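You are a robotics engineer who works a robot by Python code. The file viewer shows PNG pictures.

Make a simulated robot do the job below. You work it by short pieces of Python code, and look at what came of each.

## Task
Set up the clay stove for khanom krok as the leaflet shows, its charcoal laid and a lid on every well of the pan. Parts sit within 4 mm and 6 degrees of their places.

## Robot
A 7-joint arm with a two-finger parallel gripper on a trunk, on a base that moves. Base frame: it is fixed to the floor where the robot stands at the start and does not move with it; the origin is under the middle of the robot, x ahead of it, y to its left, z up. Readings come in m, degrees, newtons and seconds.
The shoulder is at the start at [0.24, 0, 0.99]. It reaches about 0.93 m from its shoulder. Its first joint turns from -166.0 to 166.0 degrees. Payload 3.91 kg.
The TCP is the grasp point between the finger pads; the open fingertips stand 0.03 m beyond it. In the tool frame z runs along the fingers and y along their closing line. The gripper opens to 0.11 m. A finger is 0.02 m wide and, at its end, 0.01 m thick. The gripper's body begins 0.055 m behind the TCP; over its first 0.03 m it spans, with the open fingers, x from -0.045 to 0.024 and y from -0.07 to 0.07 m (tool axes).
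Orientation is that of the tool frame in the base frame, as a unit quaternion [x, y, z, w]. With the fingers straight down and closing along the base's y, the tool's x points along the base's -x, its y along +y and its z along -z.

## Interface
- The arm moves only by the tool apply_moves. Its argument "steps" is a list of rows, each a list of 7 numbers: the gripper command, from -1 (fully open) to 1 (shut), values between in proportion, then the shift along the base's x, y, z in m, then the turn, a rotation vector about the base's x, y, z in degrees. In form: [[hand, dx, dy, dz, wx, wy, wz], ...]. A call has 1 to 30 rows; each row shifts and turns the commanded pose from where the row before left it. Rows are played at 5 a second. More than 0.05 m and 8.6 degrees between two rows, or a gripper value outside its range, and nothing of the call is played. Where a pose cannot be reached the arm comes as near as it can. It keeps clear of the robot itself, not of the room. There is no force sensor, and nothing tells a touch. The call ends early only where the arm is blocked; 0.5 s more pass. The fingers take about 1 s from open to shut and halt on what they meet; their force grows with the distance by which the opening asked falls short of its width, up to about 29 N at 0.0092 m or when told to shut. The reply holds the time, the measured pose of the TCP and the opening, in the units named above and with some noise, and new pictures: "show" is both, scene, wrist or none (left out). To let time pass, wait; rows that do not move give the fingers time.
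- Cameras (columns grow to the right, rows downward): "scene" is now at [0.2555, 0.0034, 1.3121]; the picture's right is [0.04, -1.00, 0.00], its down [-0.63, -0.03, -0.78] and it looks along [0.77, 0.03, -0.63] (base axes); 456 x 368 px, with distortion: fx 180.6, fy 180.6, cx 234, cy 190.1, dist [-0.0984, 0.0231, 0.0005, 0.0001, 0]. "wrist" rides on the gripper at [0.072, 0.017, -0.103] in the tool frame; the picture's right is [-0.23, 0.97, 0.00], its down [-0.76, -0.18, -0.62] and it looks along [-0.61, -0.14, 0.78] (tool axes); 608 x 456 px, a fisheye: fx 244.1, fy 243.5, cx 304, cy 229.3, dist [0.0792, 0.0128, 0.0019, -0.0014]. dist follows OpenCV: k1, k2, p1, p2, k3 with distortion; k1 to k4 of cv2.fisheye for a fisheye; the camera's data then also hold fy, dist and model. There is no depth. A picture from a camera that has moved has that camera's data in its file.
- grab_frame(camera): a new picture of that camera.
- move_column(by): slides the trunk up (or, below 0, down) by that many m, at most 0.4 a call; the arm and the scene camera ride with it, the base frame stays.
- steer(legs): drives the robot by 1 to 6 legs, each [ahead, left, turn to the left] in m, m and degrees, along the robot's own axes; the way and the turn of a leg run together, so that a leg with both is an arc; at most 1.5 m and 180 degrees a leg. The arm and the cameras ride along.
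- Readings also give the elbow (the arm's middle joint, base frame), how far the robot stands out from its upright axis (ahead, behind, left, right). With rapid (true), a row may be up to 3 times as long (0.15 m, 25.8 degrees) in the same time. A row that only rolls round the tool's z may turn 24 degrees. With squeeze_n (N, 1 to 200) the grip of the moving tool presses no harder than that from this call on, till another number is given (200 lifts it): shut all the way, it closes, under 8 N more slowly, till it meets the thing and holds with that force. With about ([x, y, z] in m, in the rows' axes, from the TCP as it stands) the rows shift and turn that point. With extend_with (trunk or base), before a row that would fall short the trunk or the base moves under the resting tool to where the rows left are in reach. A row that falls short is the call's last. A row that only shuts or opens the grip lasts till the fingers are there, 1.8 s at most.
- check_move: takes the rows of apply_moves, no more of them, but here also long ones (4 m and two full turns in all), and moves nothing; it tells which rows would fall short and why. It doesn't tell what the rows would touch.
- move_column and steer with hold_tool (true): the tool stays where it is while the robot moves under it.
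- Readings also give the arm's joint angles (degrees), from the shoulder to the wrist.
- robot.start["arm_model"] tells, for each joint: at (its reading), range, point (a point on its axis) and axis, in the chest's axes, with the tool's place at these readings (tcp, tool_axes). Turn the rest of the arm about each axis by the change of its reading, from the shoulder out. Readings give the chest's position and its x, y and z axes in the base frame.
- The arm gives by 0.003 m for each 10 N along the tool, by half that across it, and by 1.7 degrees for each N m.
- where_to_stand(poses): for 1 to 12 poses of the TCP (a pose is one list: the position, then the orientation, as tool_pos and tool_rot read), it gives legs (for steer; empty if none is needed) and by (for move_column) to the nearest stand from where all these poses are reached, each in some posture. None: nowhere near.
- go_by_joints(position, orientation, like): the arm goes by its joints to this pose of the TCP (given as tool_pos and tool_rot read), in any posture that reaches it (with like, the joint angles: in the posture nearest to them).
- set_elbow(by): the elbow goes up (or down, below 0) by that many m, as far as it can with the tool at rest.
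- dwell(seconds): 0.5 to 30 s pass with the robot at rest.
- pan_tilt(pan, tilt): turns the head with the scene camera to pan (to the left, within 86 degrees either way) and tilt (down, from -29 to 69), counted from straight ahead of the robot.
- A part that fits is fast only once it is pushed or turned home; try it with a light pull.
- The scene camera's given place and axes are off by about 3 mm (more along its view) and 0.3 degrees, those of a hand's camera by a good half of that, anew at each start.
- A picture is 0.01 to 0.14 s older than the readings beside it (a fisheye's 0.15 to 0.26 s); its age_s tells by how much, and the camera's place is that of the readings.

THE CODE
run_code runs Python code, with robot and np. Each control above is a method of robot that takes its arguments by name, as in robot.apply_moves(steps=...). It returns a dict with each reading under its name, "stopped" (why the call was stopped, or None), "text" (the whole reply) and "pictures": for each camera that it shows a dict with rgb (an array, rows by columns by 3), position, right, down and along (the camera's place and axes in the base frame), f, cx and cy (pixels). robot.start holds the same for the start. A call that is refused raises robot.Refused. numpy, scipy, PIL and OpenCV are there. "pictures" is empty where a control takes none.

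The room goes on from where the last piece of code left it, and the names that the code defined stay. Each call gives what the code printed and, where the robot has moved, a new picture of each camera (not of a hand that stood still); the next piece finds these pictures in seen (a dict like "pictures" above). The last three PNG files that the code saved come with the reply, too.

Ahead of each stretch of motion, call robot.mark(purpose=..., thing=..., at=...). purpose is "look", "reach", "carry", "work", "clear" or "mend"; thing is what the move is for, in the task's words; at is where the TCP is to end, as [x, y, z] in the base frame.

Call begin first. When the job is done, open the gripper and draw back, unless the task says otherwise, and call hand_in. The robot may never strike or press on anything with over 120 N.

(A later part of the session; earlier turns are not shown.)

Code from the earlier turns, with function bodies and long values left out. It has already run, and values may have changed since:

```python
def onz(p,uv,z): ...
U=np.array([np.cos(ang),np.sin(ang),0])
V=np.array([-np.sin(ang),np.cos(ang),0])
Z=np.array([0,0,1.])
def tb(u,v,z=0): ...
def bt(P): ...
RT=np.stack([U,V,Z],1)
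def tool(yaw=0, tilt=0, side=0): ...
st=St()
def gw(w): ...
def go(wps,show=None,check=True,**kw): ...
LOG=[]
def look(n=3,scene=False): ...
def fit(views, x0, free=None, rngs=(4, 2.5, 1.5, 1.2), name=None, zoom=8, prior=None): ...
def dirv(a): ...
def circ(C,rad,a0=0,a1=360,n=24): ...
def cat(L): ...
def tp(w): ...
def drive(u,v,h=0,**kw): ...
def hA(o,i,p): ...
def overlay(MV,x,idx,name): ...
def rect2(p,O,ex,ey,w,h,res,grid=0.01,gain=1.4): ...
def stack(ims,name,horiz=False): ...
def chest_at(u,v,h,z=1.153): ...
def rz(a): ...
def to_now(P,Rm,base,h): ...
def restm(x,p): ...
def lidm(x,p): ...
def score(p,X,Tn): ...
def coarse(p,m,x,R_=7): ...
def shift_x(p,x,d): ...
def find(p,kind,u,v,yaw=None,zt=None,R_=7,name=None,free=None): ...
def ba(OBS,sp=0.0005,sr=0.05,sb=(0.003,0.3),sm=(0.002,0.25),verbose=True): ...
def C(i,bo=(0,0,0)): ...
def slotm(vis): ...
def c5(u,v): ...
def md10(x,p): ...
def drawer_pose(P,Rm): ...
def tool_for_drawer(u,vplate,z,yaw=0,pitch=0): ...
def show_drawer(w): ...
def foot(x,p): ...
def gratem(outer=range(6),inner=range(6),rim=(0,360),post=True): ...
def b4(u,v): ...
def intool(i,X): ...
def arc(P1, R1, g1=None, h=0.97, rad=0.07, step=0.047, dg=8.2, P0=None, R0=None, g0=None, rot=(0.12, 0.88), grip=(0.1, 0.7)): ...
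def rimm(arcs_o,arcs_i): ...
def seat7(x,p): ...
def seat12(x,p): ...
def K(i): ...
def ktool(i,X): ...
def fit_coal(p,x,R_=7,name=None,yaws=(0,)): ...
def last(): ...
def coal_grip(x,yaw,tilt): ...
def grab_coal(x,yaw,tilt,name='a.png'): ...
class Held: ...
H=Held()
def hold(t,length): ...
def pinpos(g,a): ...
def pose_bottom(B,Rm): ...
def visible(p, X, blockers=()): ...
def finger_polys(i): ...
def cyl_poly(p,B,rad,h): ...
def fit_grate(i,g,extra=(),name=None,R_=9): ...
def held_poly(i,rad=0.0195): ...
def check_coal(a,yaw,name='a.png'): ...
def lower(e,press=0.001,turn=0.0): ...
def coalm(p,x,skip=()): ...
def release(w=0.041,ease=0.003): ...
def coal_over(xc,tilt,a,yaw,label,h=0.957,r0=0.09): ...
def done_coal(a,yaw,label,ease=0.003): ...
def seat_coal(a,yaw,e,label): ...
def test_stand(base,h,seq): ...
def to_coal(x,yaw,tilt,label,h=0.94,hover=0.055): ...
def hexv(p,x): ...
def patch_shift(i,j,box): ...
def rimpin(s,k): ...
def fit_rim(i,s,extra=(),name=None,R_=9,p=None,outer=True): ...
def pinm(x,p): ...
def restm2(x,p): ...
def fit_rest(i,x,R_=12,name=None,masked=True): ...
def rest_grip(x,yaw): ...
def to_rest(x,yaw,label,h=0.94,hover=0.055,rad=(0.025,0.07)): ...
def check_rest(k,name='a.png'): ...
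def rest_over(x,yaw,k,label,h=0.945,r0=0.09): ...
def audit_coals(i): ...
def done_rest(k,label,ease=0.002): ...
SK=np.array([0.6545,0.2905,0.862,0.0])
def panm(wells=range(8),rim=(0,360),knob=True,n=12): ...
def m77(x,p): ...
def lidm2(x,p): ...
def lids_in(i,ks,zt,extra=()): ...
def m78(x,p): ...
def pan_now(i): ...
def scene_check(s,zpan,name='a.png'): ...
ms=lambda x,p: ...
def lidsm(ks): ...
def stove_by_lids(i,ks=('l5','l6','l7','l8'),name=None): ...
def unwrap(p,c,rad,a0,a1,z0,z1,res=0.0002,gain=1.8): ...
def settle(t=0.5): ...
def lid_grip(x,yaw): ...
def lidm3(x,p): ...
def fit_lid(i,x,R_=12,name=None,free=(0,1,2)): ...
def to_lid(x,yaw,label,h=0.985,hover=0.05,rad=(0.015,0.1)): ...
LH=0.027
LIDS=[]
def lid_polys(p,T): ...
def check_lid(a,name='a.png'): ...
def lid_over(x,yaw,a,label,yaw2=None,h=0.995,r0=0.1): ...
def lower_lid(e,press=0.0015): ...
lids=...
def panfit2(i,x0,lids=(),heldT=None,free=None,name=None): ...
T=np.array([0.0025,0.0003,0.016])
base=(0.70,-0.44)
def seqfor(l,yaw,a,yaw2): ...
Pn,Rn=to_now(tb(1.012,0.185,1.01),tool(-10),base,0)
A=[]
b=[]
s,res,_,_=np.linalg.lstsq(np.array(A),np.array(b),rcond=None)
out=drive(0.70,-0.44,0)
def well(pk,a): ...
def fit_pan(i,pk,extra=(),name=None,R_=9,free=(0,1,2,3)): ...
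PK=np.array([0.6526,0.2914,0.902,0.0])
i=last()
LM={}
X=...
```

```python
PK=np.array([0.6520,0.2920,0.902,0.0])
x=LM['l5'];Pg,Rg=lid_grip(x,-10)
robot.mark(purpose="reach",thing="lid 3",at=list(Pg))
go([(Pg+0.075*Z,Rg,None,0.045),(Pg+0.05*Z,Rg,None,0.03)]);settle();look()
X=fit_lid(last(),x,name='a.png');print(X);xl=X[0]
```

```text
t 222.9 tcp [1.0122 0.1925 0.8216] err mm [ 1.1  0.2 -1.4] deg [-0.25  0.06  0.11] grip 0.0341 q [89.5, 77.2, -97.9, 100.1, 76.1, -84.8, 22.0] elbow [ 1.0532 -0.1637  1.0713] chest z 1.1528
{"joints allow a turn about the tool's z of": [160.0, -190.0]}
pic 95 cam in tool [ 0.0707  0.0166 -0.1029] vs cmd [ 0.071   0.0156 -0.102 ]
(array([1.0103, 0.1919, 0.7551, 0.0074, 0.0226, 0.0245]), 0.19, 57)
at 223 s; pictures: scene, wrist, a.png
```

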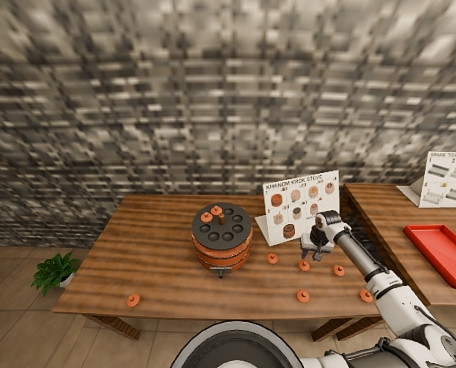

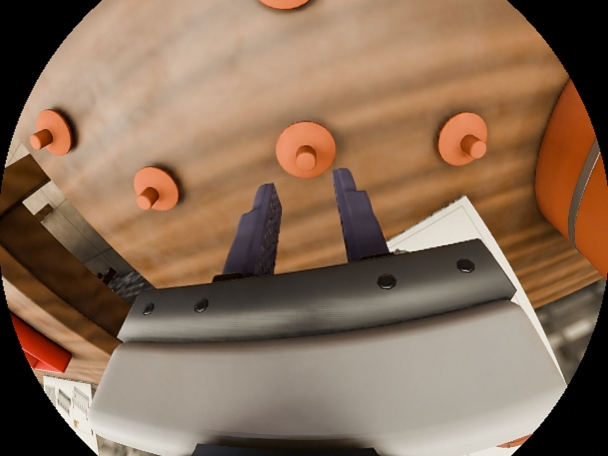

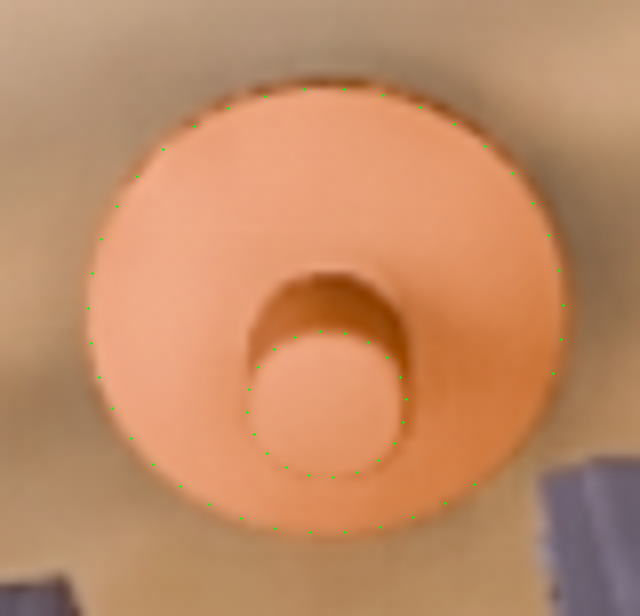

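```python
a=67.5
pk,e=lid_over(xl,-10,a,"lid 3")
```

```text
t 226.0 tcp [1.0106 0.1919 0.7703] err mm [ 0.3  0.1 -2.8] deg [-0.09  0.07  0.11] grip 0.0155 q [89.0, 73.9, -102.0, 97.2, 72.4, -80.7, 21.3] elbow [ 1.0507 -0.1618  1.0438] chest z 1.1504
{"joints allow a turn about the tool's z of": [180.0, -190.0]}
pic 96 cam in tool [ 0.0723  0.018  -0.1047] vs cmd [ 0.0721  0.0175 -0.102 ]
held (array([1.0101, 0.1919, 0.7579, 0.0074, 0.0226, 0.0245]), 0.1, 23) [-0.0001  0.0002  0.0152]
t 229.4 tcp [0.6781 0.3552 0.9568] err mm [-0.8 -1.1 -1.4] deg [-0.09  0.07  0.11] grip 0.0154 q [42.3, 88.3, -87.1, 90.2, 88.5, -93.0, 57.7] elbow [0.9199 0.0881 1.1445] chest z 1.1531
{"joints allow a turn about the tool's z of": [110.0, -230.0]}
pic 97 cam in tool [ 0.0707  0.0184 -0.1054] vs cmd [ 0.0717  0.0184 -0.1042]
pan [ 0.6535  0.2927  0.9028 -0.2059] (0.19, 125) | lid in tool [0.0005 0.0003 0.0141] (0.2, 25) lean [0.  0.1] | flange - well, mm [-1.8 -0.8 13.2]
at 230 s; pictures: scene, wrist, b.png, a.png
```

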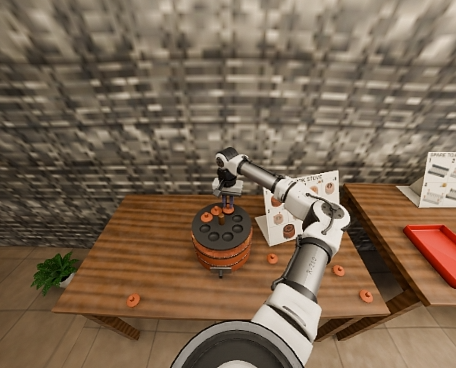

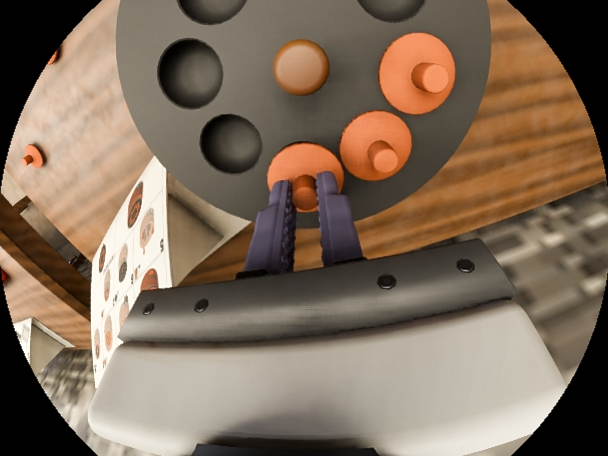

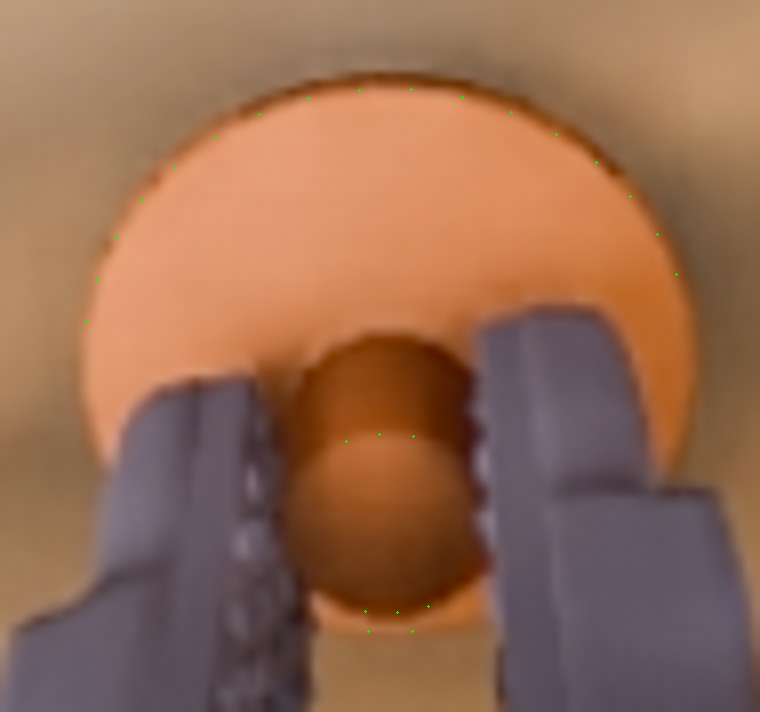

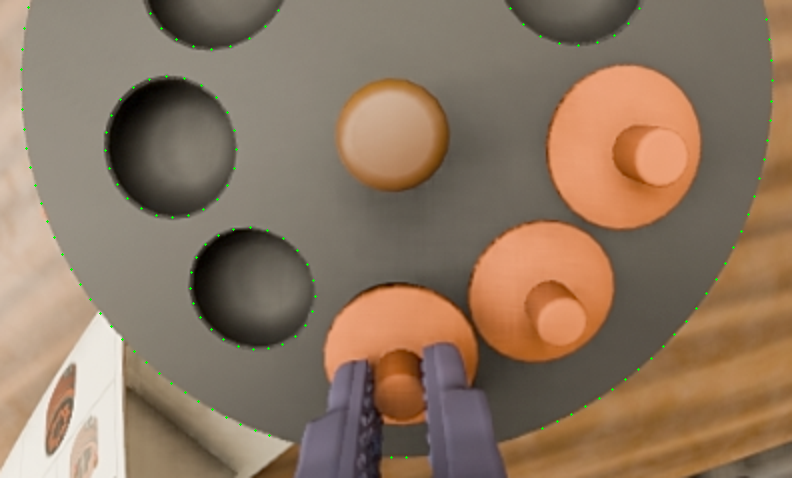

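```python
def audit(i,pk,As=None):
    for a_ in (As or LIDS):
        try:
            L=fit_lid(i,bt(well(pk,a_)+LH*Z),R_=3)
            if L[2]>=25: print('  lid',a_,'off mm',np.round((tb(*L[0][:3])-well(pk,a_)-LH*Z)@RT*1000,1),L[1:])
        except Exception as ex: pass
audit(last(),pk);PK=pk.copy();PK[2]=0.902
lower_lid(e,press=0.0)
pk,e=check_lid(a)
```

```text
lid 112.5 off mm [1.  0.1 0.4] (0.1, 60)
  lid 157.5 off mm [0.9 0.7 0.5] (0.1, 60)
t 230.8 tcp [0.6816 0.3555 0.9447] err mm [ 1.1 -1.5 -0.3] deg [-0.25  0.06  0.11] grip 0.0155 q [42.5, 87.2, -87.8, 90.0, 87.4, -92.3, 57.2] elbow [0.9211 0.0878 1.1376] chest z 1.1532
{"joints allow a turn about the tool's z of": [110.0, -230.0]}
pic 98 cam in tool [ 0.0722  0.0184 -0.1029] vs cmd [ 0.0731  0.0168 -0.1029]
pan [ 0.6529  0.2927  0.9026 -0.2342] (0.21, 116) | lid in tool [0.0002 0.0003 0.0145] (0.12, 25) lean [ 0.1 -0. ] | flange - well, mm [ 0.5 -0.   0.1]
at 231 s; pictures: scene, wrist, a.png
```

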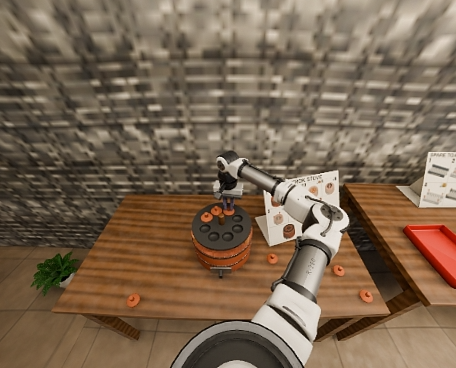

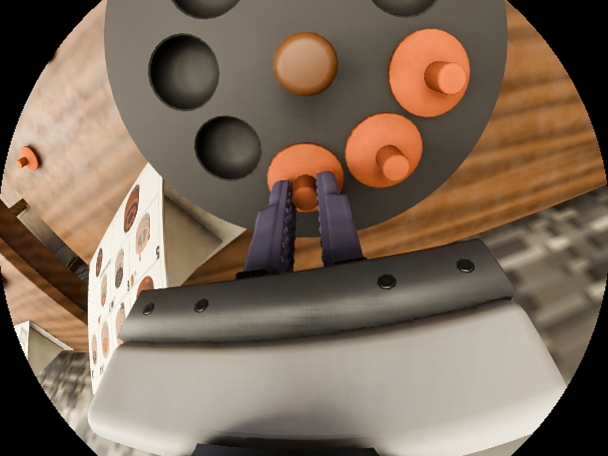

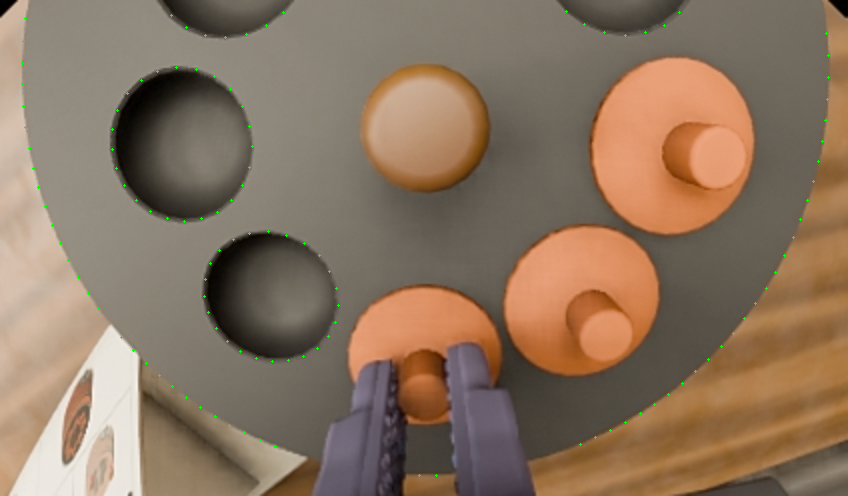

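```python
def let_go(a,label):
    robot.mark(purpose="clear",thing=label,at=list(st.P+0.03*Z))
    go([(st.P+0.0005*Z,None,gw(0.028))]);LIDS.append(a)
let_go(a,"lid 3")
xl=to_lid(LM['l4'],-10,"lid 4",h=0.99,rad=(0.02,0.09))
```

```text
t 232.1 tcp [0.6819 0.3554 0.9442] err mm [ 1.3 -1.5 -1.3] deg [-0.25  0.06  0.11] grip 0.0283 q [42.5, 87.2, -87.8, 90.0, 87.3, -92.3, 57.2] elbow [0.9208 0.0848 1.1366] chest z 1.1531
{"joints allow a turn about the tool's z of": [110.0, -230.0]}
t 234.6 tcp [0.8772 0.2295 0.8204] err mm [ 1.  -0.3 -2.6] deg [-0.18  0.14  0.11] grip 0.034 q [77.4, 78.0, -100.1, 107.9, 75.6, -84.4, 42.1] elbow [ 1.0408 -0.092   1.0683] chest z 1.1511
{"joints allow a turn about the tool's z of": [140.0, -210.0]}
pic 99 cam in tool [ 0.0731  0.0185 -0.1052] vs cmd [ 0.0729  0.0171 -0.1033]
(array([0.8752, 0.2306, 0.7561, 0.0074, 0.0226, 0.0245]), 0.1, 57)
at 235 s; pictures: scene, wrist, a.png
```

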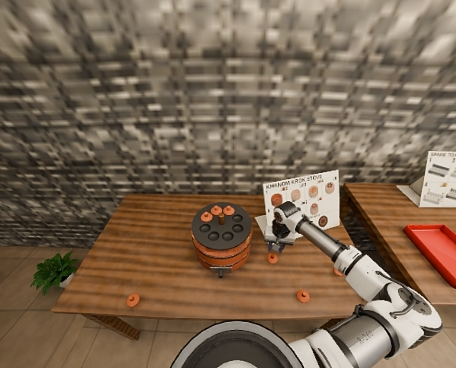

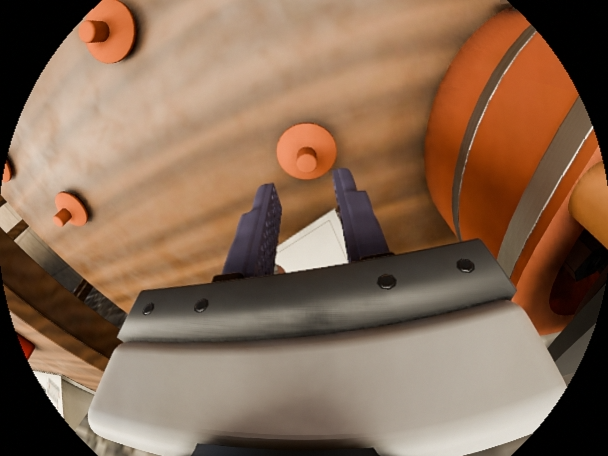

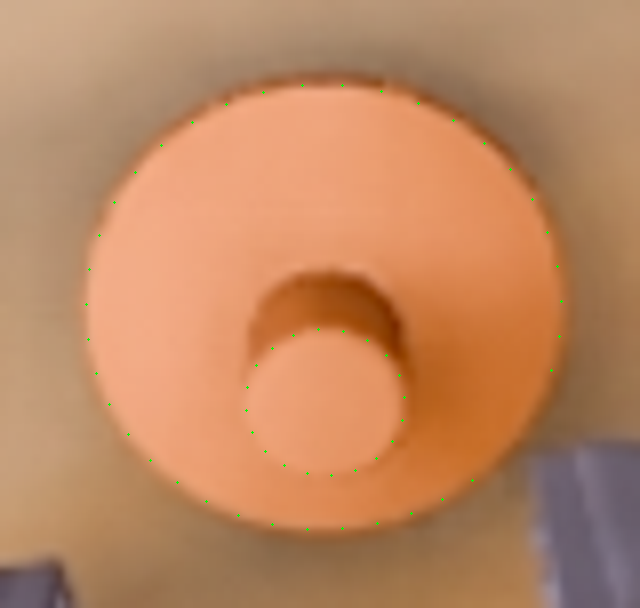

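```python
p=K(last())
for px,z in [((497,240),0.845),((497,240),0.83),((456,200),0.775),((425,160),0.725)]:
    q=onz(p,px,z);print(px,z,np.round(np.linalg.norm(bt(np.squeeze(q))[:2]-PK[:2]),4))
Pg,Rg=lid_grip(xl,-10)
print(min(np.linalg.norm(bt(Pg+Rg@np.array([x_,y_,-0.06]))[:2]-PK[:2]) for x_ in np.linspace(-0.045,0.024,8) for y_ in (-.07,.07)),SK)
```

```text
(497, 240) 0.845 0.1316
(497, 240) 0.83 0.1174
(456, 200) 0.775 0.1189
(425, 160) 0.725 0.1238
0.15911663144253474 [0.6545 0.2905 0.862  0.    ]
at 235 s; pictures: none, as the robot has not moved
```

```python
a=22.5
pk,e=lid_over(xl,-10,a,"lid 4",r0=0.07);audit(last(),pk)
```

```text
t 237.6 tcp [0.8767 0.2307 0.7734] err mm [ 1.5  0.1 -0.7] deg [-0.09  0.07  0.21] grip 0.0152 q [76.8, 74.1, -103.7, 104.5, 71.2, -81.4, 40.8] elbow [ 1.0306 -0.0929  1.0437] chest z 1.1511
{"joints allow a turn about the tool's z of": [150.0, -210.0]}
pic 100 cam in tool [ 0.0725  0.0165 -0.1043] vs cmd [ 0.072   0.0147 -0.1037]
held (array([0.8748, 0.2295, 0.7563, 0.0074, 0.0226, 0.0245]), 0.12, 26) [0.0011 0.0002 0.0179]
t 240.1 tcp [0.7203 0.3202 0.9613] err mm [1.9 0.1 0.4] deg [-0.09  0.07  0.11] grip 0.0151 q [51.0, 88.6, -86.8, 98.8, 89.2, -93.5, 57.6] elbow [0.9608 0.0529 1.1457] chest z 1.1526
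{"joints allow a turn about the tool's z of": [110.0, -230.0]}
pic 101 cam in tool [ 0.0724  0.0165 -0.1036] vs cmd [ 0.0717  0.0145 -0.104 ]
pan [0.652  0.2921 0.902  0.038 ] (0.17, 119) | lid in tool [0.0016 0.0003 0.0169] (0.21, 26) lean [0.2 0.2] | flange - well, mm [ 1.6  0.3 14. ]
  lid 112.5 off mm [ 1.8 -0.4  1. ] (0.19, 54)
  lid 157.5 off mm [1.7 0.5 1. ] (0.1, 55)
  lid 67.5 off mm [ 1.4 -1.1  1.5] (0.1, 35)
at 241 s; pictures: scene, wrist, b.png, a.png
```

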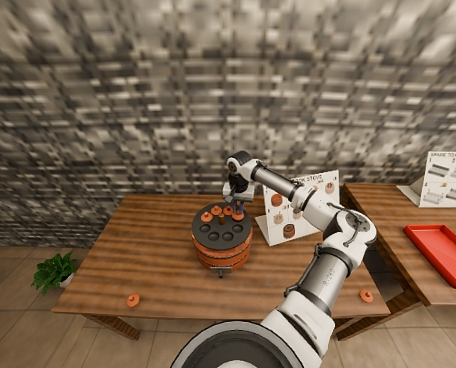

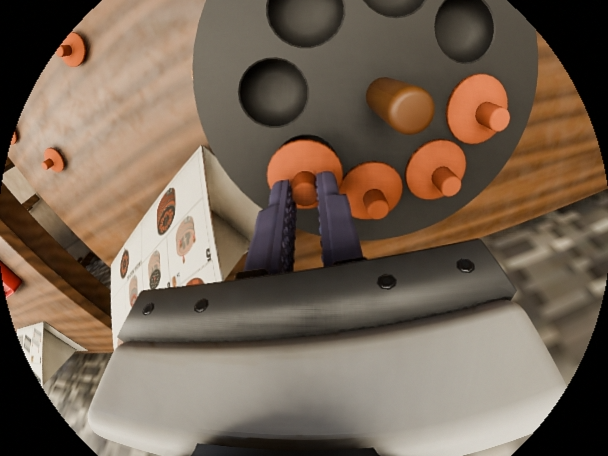

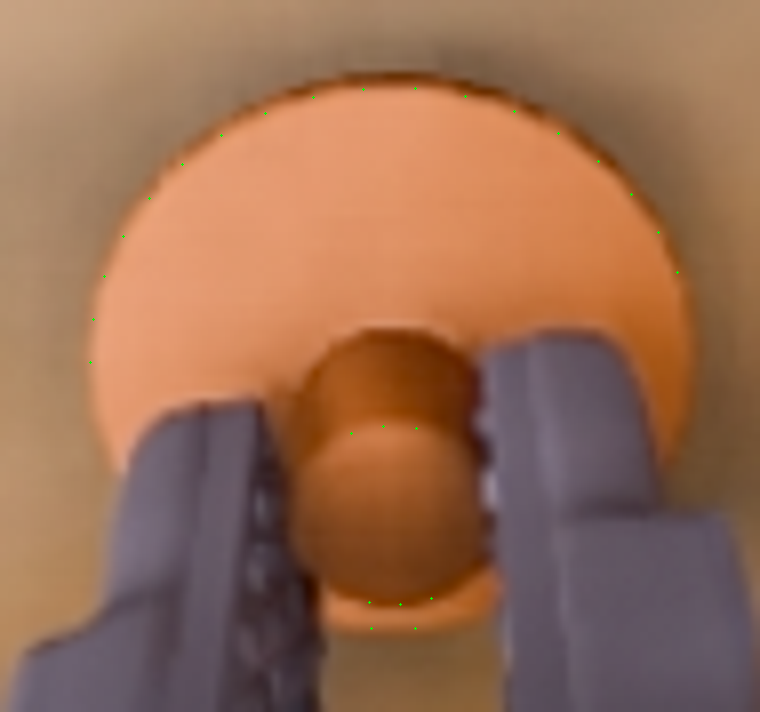

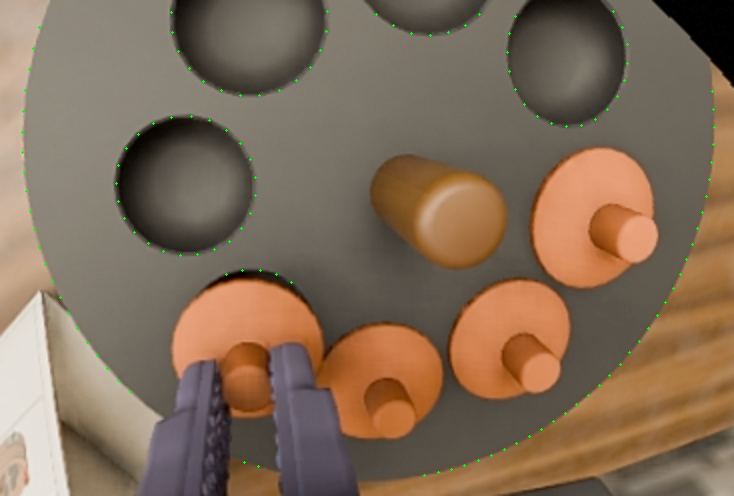

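```python
lower_lid(e,press=0.0)
pk,e=check_lid(a)
```

```text
t 241.5 tcp [0.7167 0.3192 0.9475] err mm [-0.2 -0.6  0.6] deg [-0.09  0.07  0.11] grip 0.0152 q [50.9, 87.3, -87.7, 99.0, 87.8, -92.6, 57.9] elbow [0.9585 0.0524 1.1362] chest z 1.1527
{"joints allow a turn about the tool's z of": [120.0, -230.0]}
pic 102 cam in tool [ 0.0713  0.0172 -0.1045] vs cmd [ 0.0718  0.0171 -0.1052]
pan [0.6522 0.2926 0.902  0.4412] (0.17, 98) | lid in tool [0.0012 0.0002 0.0176] (0.1, 26) lean [0.1 0.2] | flange - well, mm [ 0.  -0.9  0. ]
at 242 s; pictures: scene, wrist, a.png
```

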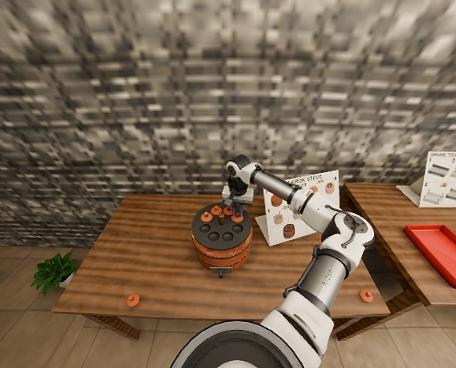

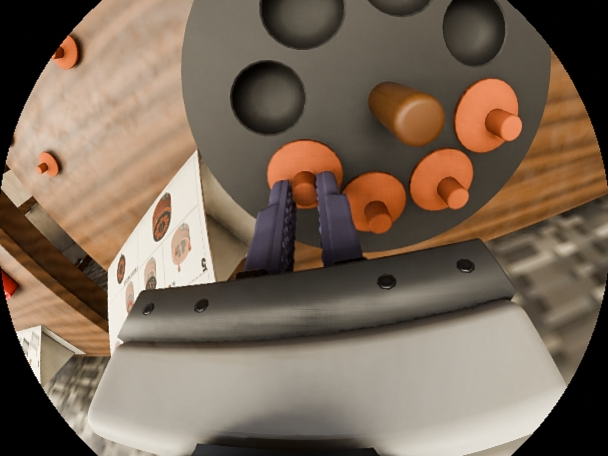

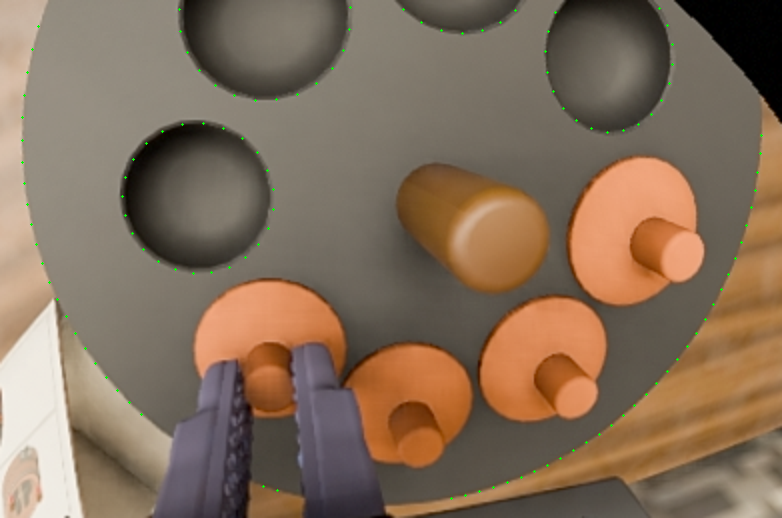

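```python
PK=np.array([0.6524,0.2925,0.902,0.0])
let_go(a,"lid 4")
xl=to_lid(LM['l6'],-20,"lid 5",h=0.985,rad=(0.02,0.14))
```

```text
t 242.7 tcp [0.7171 0.3201 0.945 ] err mm [ 0.2  0.3 -2.4] deg [-0.09  0.07  0.11] grip 0.0281 q [50.9, 87.3, -87.8, 99.0, 87.8, -92.6, 57.9] elbow [0.9599 0.0522 1.1355] chest z 1.1525
{"joints allow a turn about the tool's z of": [120.0, -230.0]}
t 245.9 tcp [1.1607 0.1617 0.8199] err mm [ 0.2 -2.7 -3.1] deg [ 0.    0.   -0.04] grip 0.0341 q [92.3, 77.0, -94.0, 79.7, 77.9, -83.9, 8.3] elbow [ 1.0578 -0.1799  1.0701] chest z 1.1541
{"joints allow a turn about the tool's z of": [170.0, -180.0]}
pic 103 cam in tool [ 0.0722  0.0163 -0.1029] vs cmd [ 0.0742  0.0161 -0.1007]
(array([1.1607, 0.1663, 0.7572, 0.0074, 0.0226, 0.0245]), 0.1, 56)
at 246 s; pictures: scene, wrist, a.png
```

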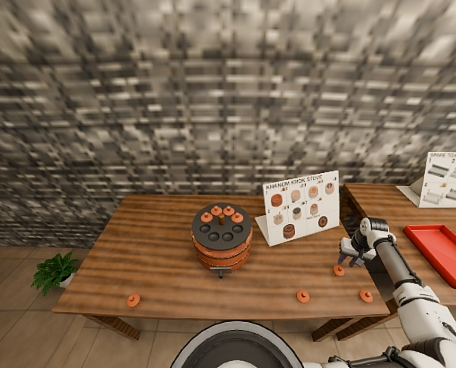

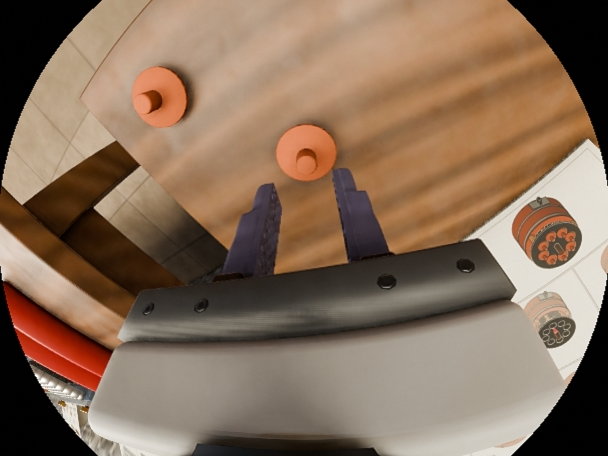

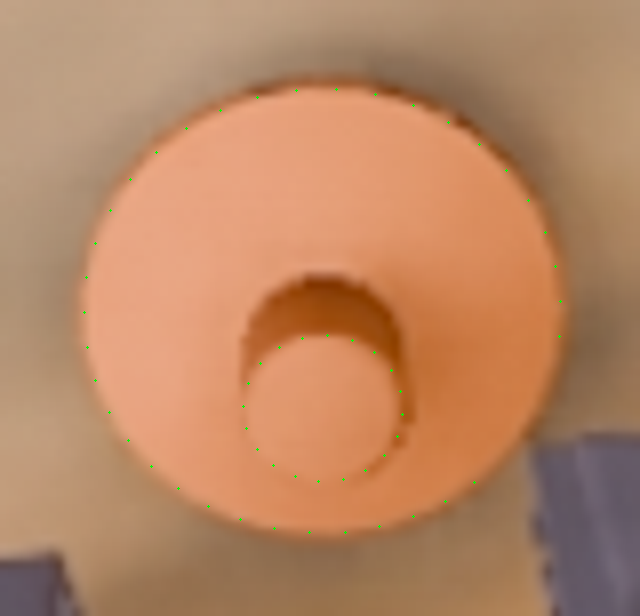

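```python
a=337.5
xl[2]=0.756
pk,e=lid_over(xl,-20,a,"lid 5",yaw2=-10,r0=0.14);audit(last(),pk)
```

```text
t 249.0 tcp [1.1605 0.1641 0.7709] err mm [-0.2 -2.2 -3.1] deg [-0.16 -0.   -0.04] grip 0.0153 q [90.8, 74.2, -97.0, 76.1, 76.2, -79.8, 7.4] elbow [ 1.0516 -0.1709  1.0506] chest z 1.1517
{"joints allow a turn about the tool's z of": [170.0, -180.0]}
pic 104 cam in tool [ 0.0702  0.0181 -0.1054] vs cmd [ 0.0721  0.0177 -0.1025]
held (array([1.1602, 0.1657, 0.757 , 0.0074, 0.0226, 0.0245]), 0.11, 23) [0.0007 0.0002 0.017 ]
t 252.4 tcp [0.7156 0.2631 0.9554] err mm [-1.6 -3.3 -4.6] deg [-0.14 -0.18 -0.05] grip 0.0152 q [56.7, 88.6, -87.6, 111.1, 89.5, -93.1, 64.3] elbow [0.9856 0.0272 1.1451] chest z 1.152
{"joints allow a turn about the tool's z of": [110.0, -230.0]}
pic 105 cam in tool [ 0.071   0.0167 -0.1043] vs cmd [ 0.0747  0.0185 -0.1005]
pan [0.6543 0.2946 0.9054 0.2929] (0.2, 122) | lid in tool [0.0013 0.0003 0.0153] (0.17, 25) lean [0.3 0.1] | flange - well, mm [-1.8 -2.5 10.6]
  lid 157.5 off mm [ 2.3 -0.6  1.8] (0.11, 55)
at 253 s; pictures: scene, wrist, b.png, a.png
```

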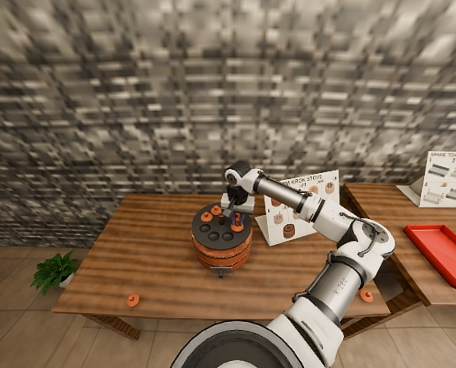

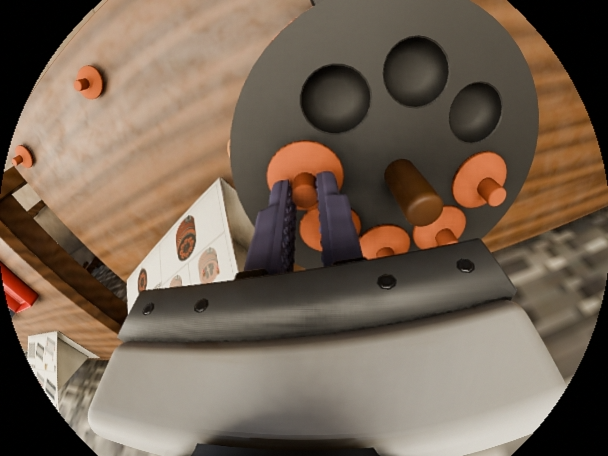

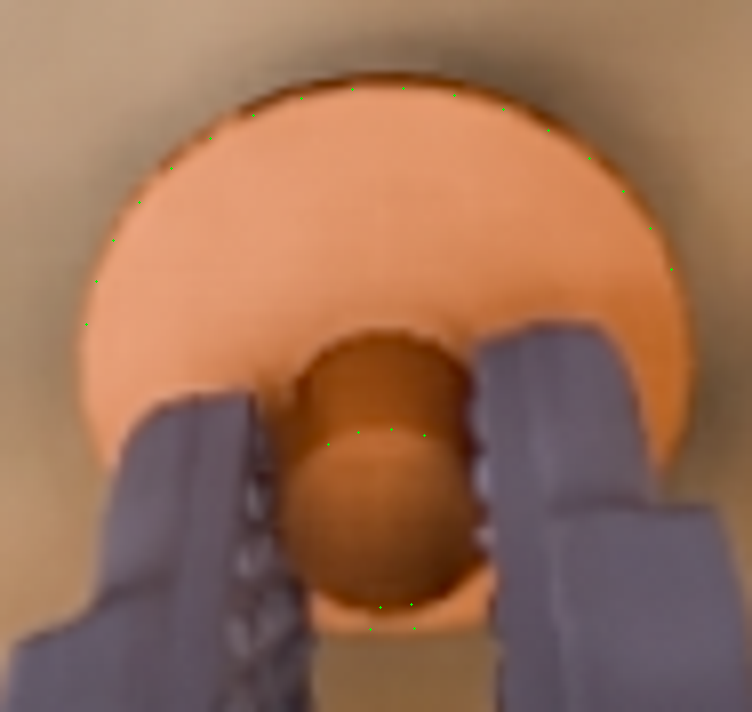

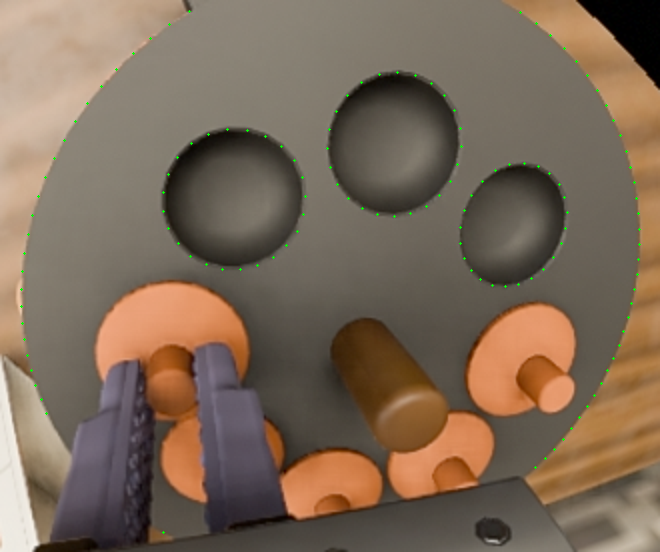

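```python
go([(st.P-(e[0]*U+e[1]*V)*0.75-0.002*Z,None,None)]);settle();look();pk,e=check_lid(a)
```

```text
t 253.6 tcp [0.7185 0.2653 0.9542] err mm [-0.1 -2.9 -3.8] deg [ 0.02 -0.16 -0.05] grip 0.0152 q [56.9, 88.4, -87.7, 110.6, 89.2, -93.0, 63.7] elbow [0.9875 0.0262 1.1433] chest z 1.152
{"joints allow a turn about the tool's z of": [110.0, -230.0]}
pic 106 cam in tool [ 0.0714  0.0177 -0.1045] vs cmd [ 0.0743  0.0177 -0.1008]
pan [0.653  0.294  0.9051 0.1969] (0.24, 123) | lid in tool [0.0015 0.0004 0.0151] (0.21, 25) lean [0.2 0. ] | flange - well, mm [0.8 0.1 8.9]
at 254 s; pictures: scene, wrist, a.png
```

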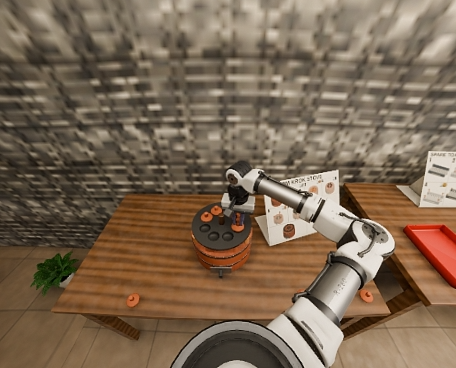

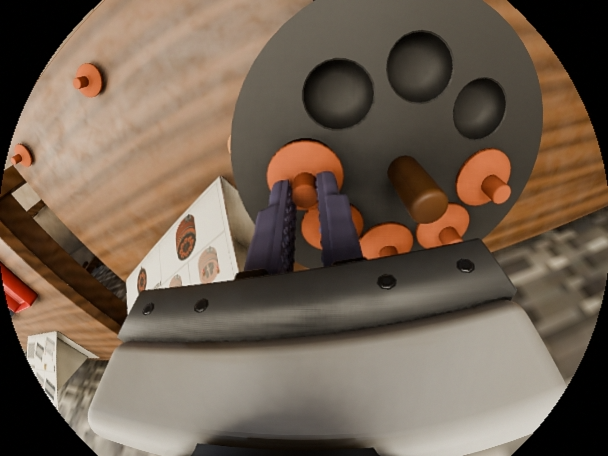

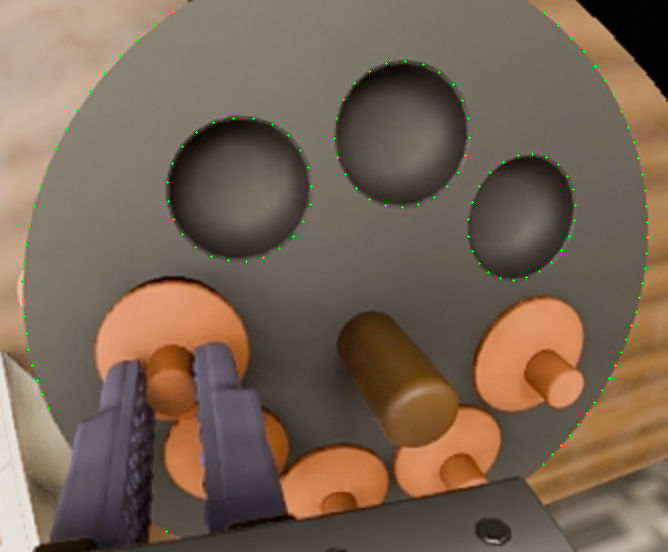

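```python
go([(st.P-(e[0]*U+e[1]*V)*0.6-(e[2]+0.0003)*Z,None,None,0.005)]);settle();look();pk,e=check_lid(a)
```

```text
t 254.9 tcp [0.7184 0.2661 0.9464] err mm [ 0.3 -2.  -2.4] deg [-0.14 -0.18 -0.05] grip 0.0152 q [56.7, 87.7, -88.4, 110.5, 88.4, -92.6, 63.7] elbow [0.9844 0.0254 1.1388] chest z 1.152
{"joints allow a turn about the tool's z of": [110.0, -230.0]}
pic 107 cam in tool [ 0.072   0.0182 -0.1044] vs cmd [ 0.0737  0.018  -0.1022]
pan [0.6536 0.2934 0.9041 0.228 ] (0.2, 108) | lid in tool [0.0012 0.0002 0.0155] (0.11, 26) lean [ 0.3 -0. ] | flange - well, mm [-0.2  0.5  0.6]
at 255 s; pictures: scene, wrist, a.png
```

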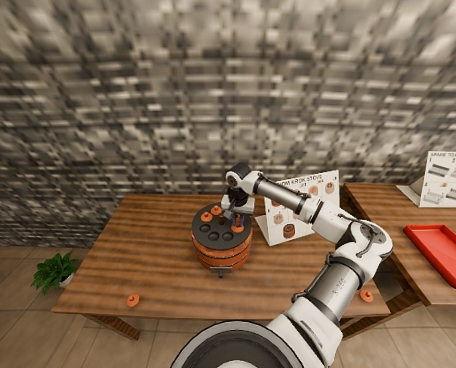

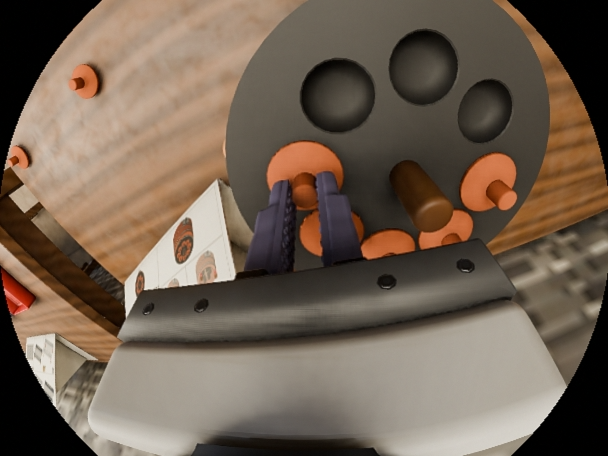

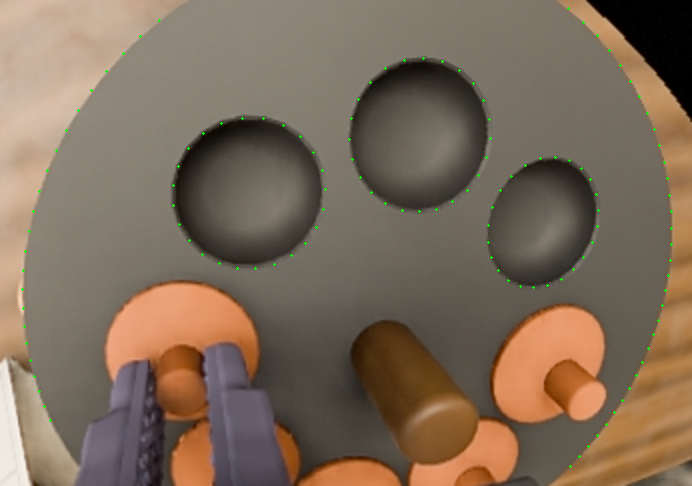

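```python
let_go(a,"lid 5")
xl=to_lid(LM['l8'],-25,"lid 6",h=0.985,rad=(0.02,0.14))
```

```text
t 255.9 tcp [0.7183 0.2663 0.9466] err mm [ 0.2 -1.8 -2.7] deg [-0.31 -0.19 -0.05] grip 0.0278 q [56.6, 87.7, -88.4, 110.4, 88.5, -92.6, 63.6] elbow [0.9844 0.0254 1.1388] chest z 1.152
{"joints allow a turn about the tool's z of": [110.0, -230.0]}
t 259.6 tcp [1.2183 0.0548 0.8214] err mm [-2.5 -2.6 -1.6] deg [0.08 0.08 0.08] grip 0.0343 q [105.6, 78.0, -94.8, 82.3, 78.9, -83.7, 2.6] elbow [ 1.0544 -0.2651  1.0718] chest z 1.1515
{"joints allow a turn about the tool's z of": [190.0, -170.0]}
pic 108 cam in tool [ 0.0708  0.0163 -0.1045] vs cmd [ 0.0745  0.0172 -0.1032]
(array([1.2318, 0.0567, 0.7549, 0.0074, 0.0226, 0.0245]), 0.11, 57)
at 260 s; pictures: scene, wrist, a.png
```

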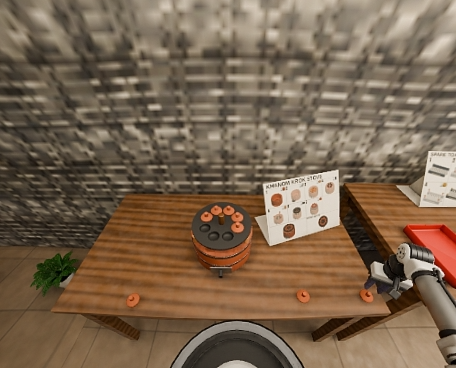

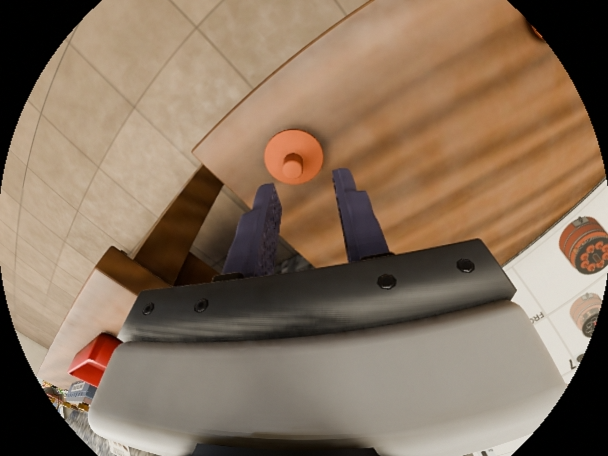

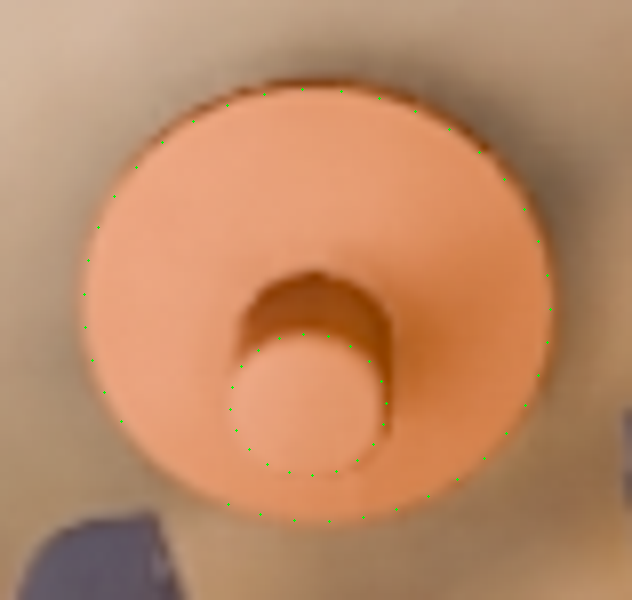

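```python
a=292.5
pk,e=lid_over(xl,-25,a,"lid 6",yaw2=-10,r0=0.14);audit(last(),pk)
```

```text
t 262.7 tcp [1.2323 0.0541 0.7715] err mm [ 0.5 -2.5 -1.4] deg [0.17 0.16 0.13] grip 0.0151 q [103.5, 73.8, -96.2, 75.5, 75.9, -80.1, -1.1] elbow [ 1.044  -0.2491  1.0468] chest z 1.1515
{"joints allow a turn about the tool's z of": [180.0, -170.0]}
pic 109 cam in tool [ 0.0713  0.0178 -0.1044] vs cmd [ 0.0736  0.0157 -0.103 ]
held (array([1.2307, 0.0551, 0.756 , 0.0074, 0.0226, 0.0245]), 0.11, 26) [0.0019 0.0003 0.0169]
t 266.8 tcp [0.6795 0.228  0.9557] err mm [-0.1 -1.9 -4.2] deg [ 0.27 -0.22  0.05] grip 0.015 q [55.6, 89.3, -88.3, 118.2, 90.0, -91.9, 72.5] elbow [0.9797 0.0301 1.1477] chest z 1.1535
{"joints allow a turn about the tool's z of": [100.0, -240.0]}
pic 110 cam in tool [ 0.0719  0.0181 -0.1052] vs cmd [ 0.0744  0.0181 -0.1007]
pan [0.6536 0.293  0.9044 0.375 ] (0.18, 92) | lid in tool [0.0025 0.0002 0.0157] (0.13, 26) lean [0.3 0. ] | flange - well, mm [-1.5 -0.6 11.6]
numpy/_core/fromnumeric.py:3860: RuntimeWarning: Mean of empty slice.
  return _methods._mean(a, axis=axis, dtype=dtype,
numpy/_core/_methods.py:144: RuntimeWarning: invalid value encountered in scalar divide
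  ret = ret.dtype.type(ret / rcount)
  lid 157.5 off mm [ 1.6 -0.8  1.4] (0.1, 36)
code42:9: RuntimeWarning: Mean of empty slice.
  sc_=np.sqrt(np.linalg.norm(smp(a+D+.8*n)-smp(a+D-.8*n),axis=-1)).mean(1);i=sc_.argmax();return D[i,0],sc_[i]
numpy/_core/_methods.py:136: RuntimeWarning: invalid value encountered in divide
  ret = um.true_divide(
at 267 s; pictures: scene, wrist, b.png, a.png
```

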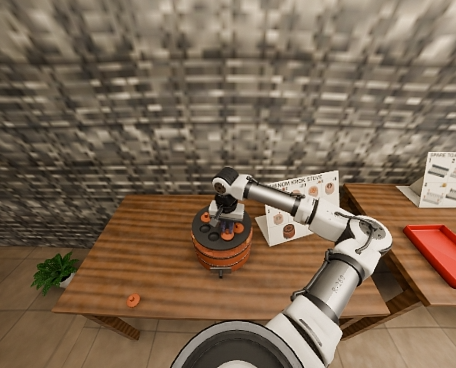

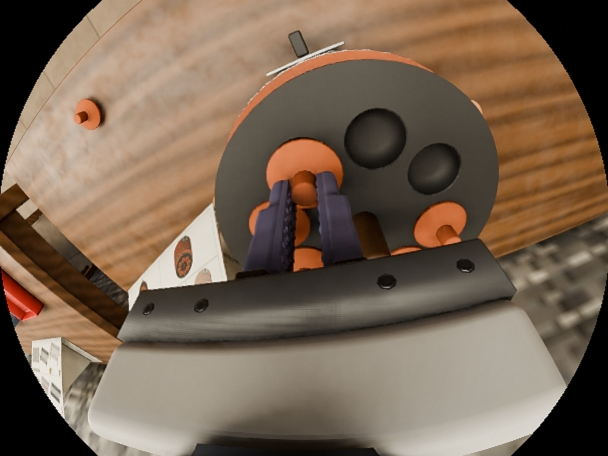

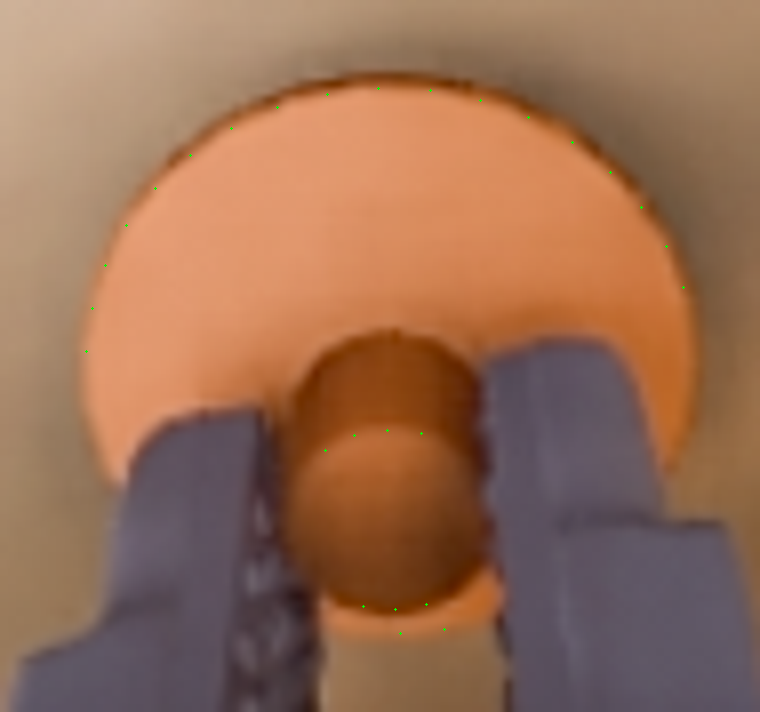

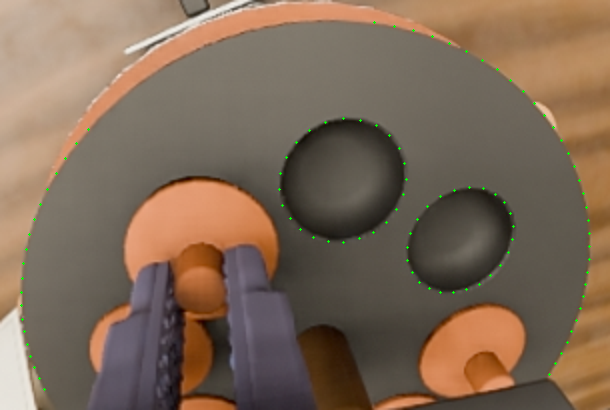

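```python
lower_lid(e*np.array([0.75,0.75,1]),press=0.0003)
pk,e=check_lid(a)
```

```text
t 268.3 tcp [0.6805 0.2305 0.946 ] err mm [-0.2  0.2 -2.1] deg [ 0.09 -0.07  0.11] grip 0.015 q [55.8, 88.7, -89.8, 118.0, 88.8, -90.8, 72.0] elbow [0.9817 0.0288 1.1463] chest z 1.1553
{"joints allow a turn about the tool's z of": [100.0, -240.0]}
pic 111 cam in tool [ 0.0726  0.017  -0.1037] vs cmd [ 0.0722  0.017  -0.1016]
pan [0.6528 0.2924 0.9035 0.4602] (0.19, 93) | lid in tool [0.0023 0.0002 0.0159] (0.07, 26) lean [ 0.1 -0.1] | flange - well, mm [0.  0.2 0.6]
at 269 s; pictures: scene, wrist, a.png
```

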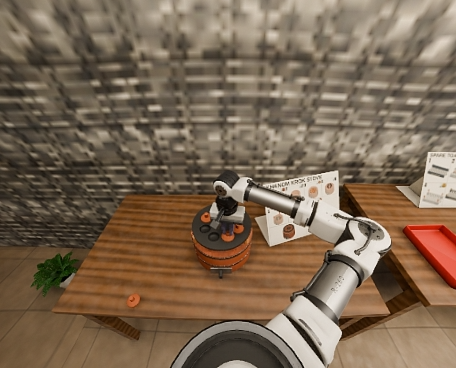

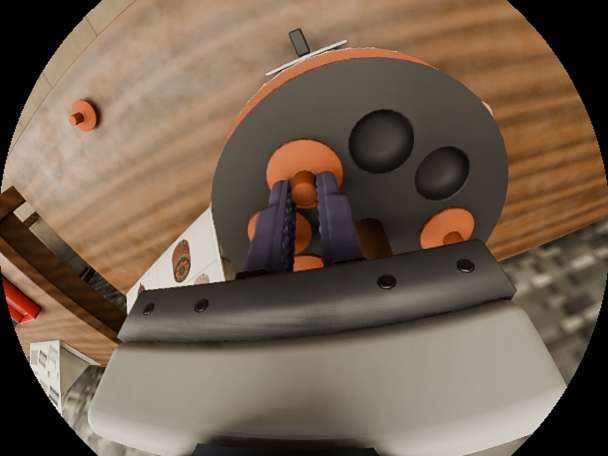

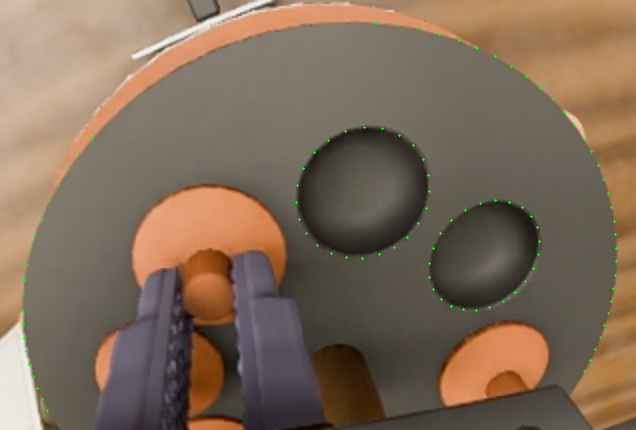

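```python
PK=np.array([0.6528,0.2925,0.902,0.2])
let_go(a,"lid 6")
xl=to_lid(LM['l7'],-10,"lid 7",h=0.985,rad=(0.02,0.12))
```

```text
t 269.5 tcp [0.6809 0.2295 0.946 ] err mm [ 0.2 -0.8 -2.6] deg [-0.02  0.16 -0.05] grip 0.028 q [55.8, 88.7, -89.6, 117.9, 89.1, -90.9, 72.0] elbow [0.9815 0.0286 1.1482] chest z 1.1552
{"joints allow a turn about the tool's z of": [100.0, -240.0]}
t 272.1 tcp [0.9722 0.0657 0.8195] err mm [-0.3  0.2 -3.5] deg [-0.09  0.07  0.21] grip 0.0332 q [109.3, 78.5, -104.6, 124.0, 72.5, -84.6, 26.7] elbow [ 1.0464 -0.2877  1.0701] chest z 1.1491
{"joints allow a turn about the tool's z of": [160.0, -200.0]}
pic 112 cam in tool [ 0.0711  0.0156 -0.1035] vs cmd [ 0.0714  0.0148 -0.1007]
(array([0.9713, 0.065 , 0.7571, 0.0074, 0.0226, 0.0245]), 0.11, 55)
at 273 s; pictures: scene, wrist, a.png
```

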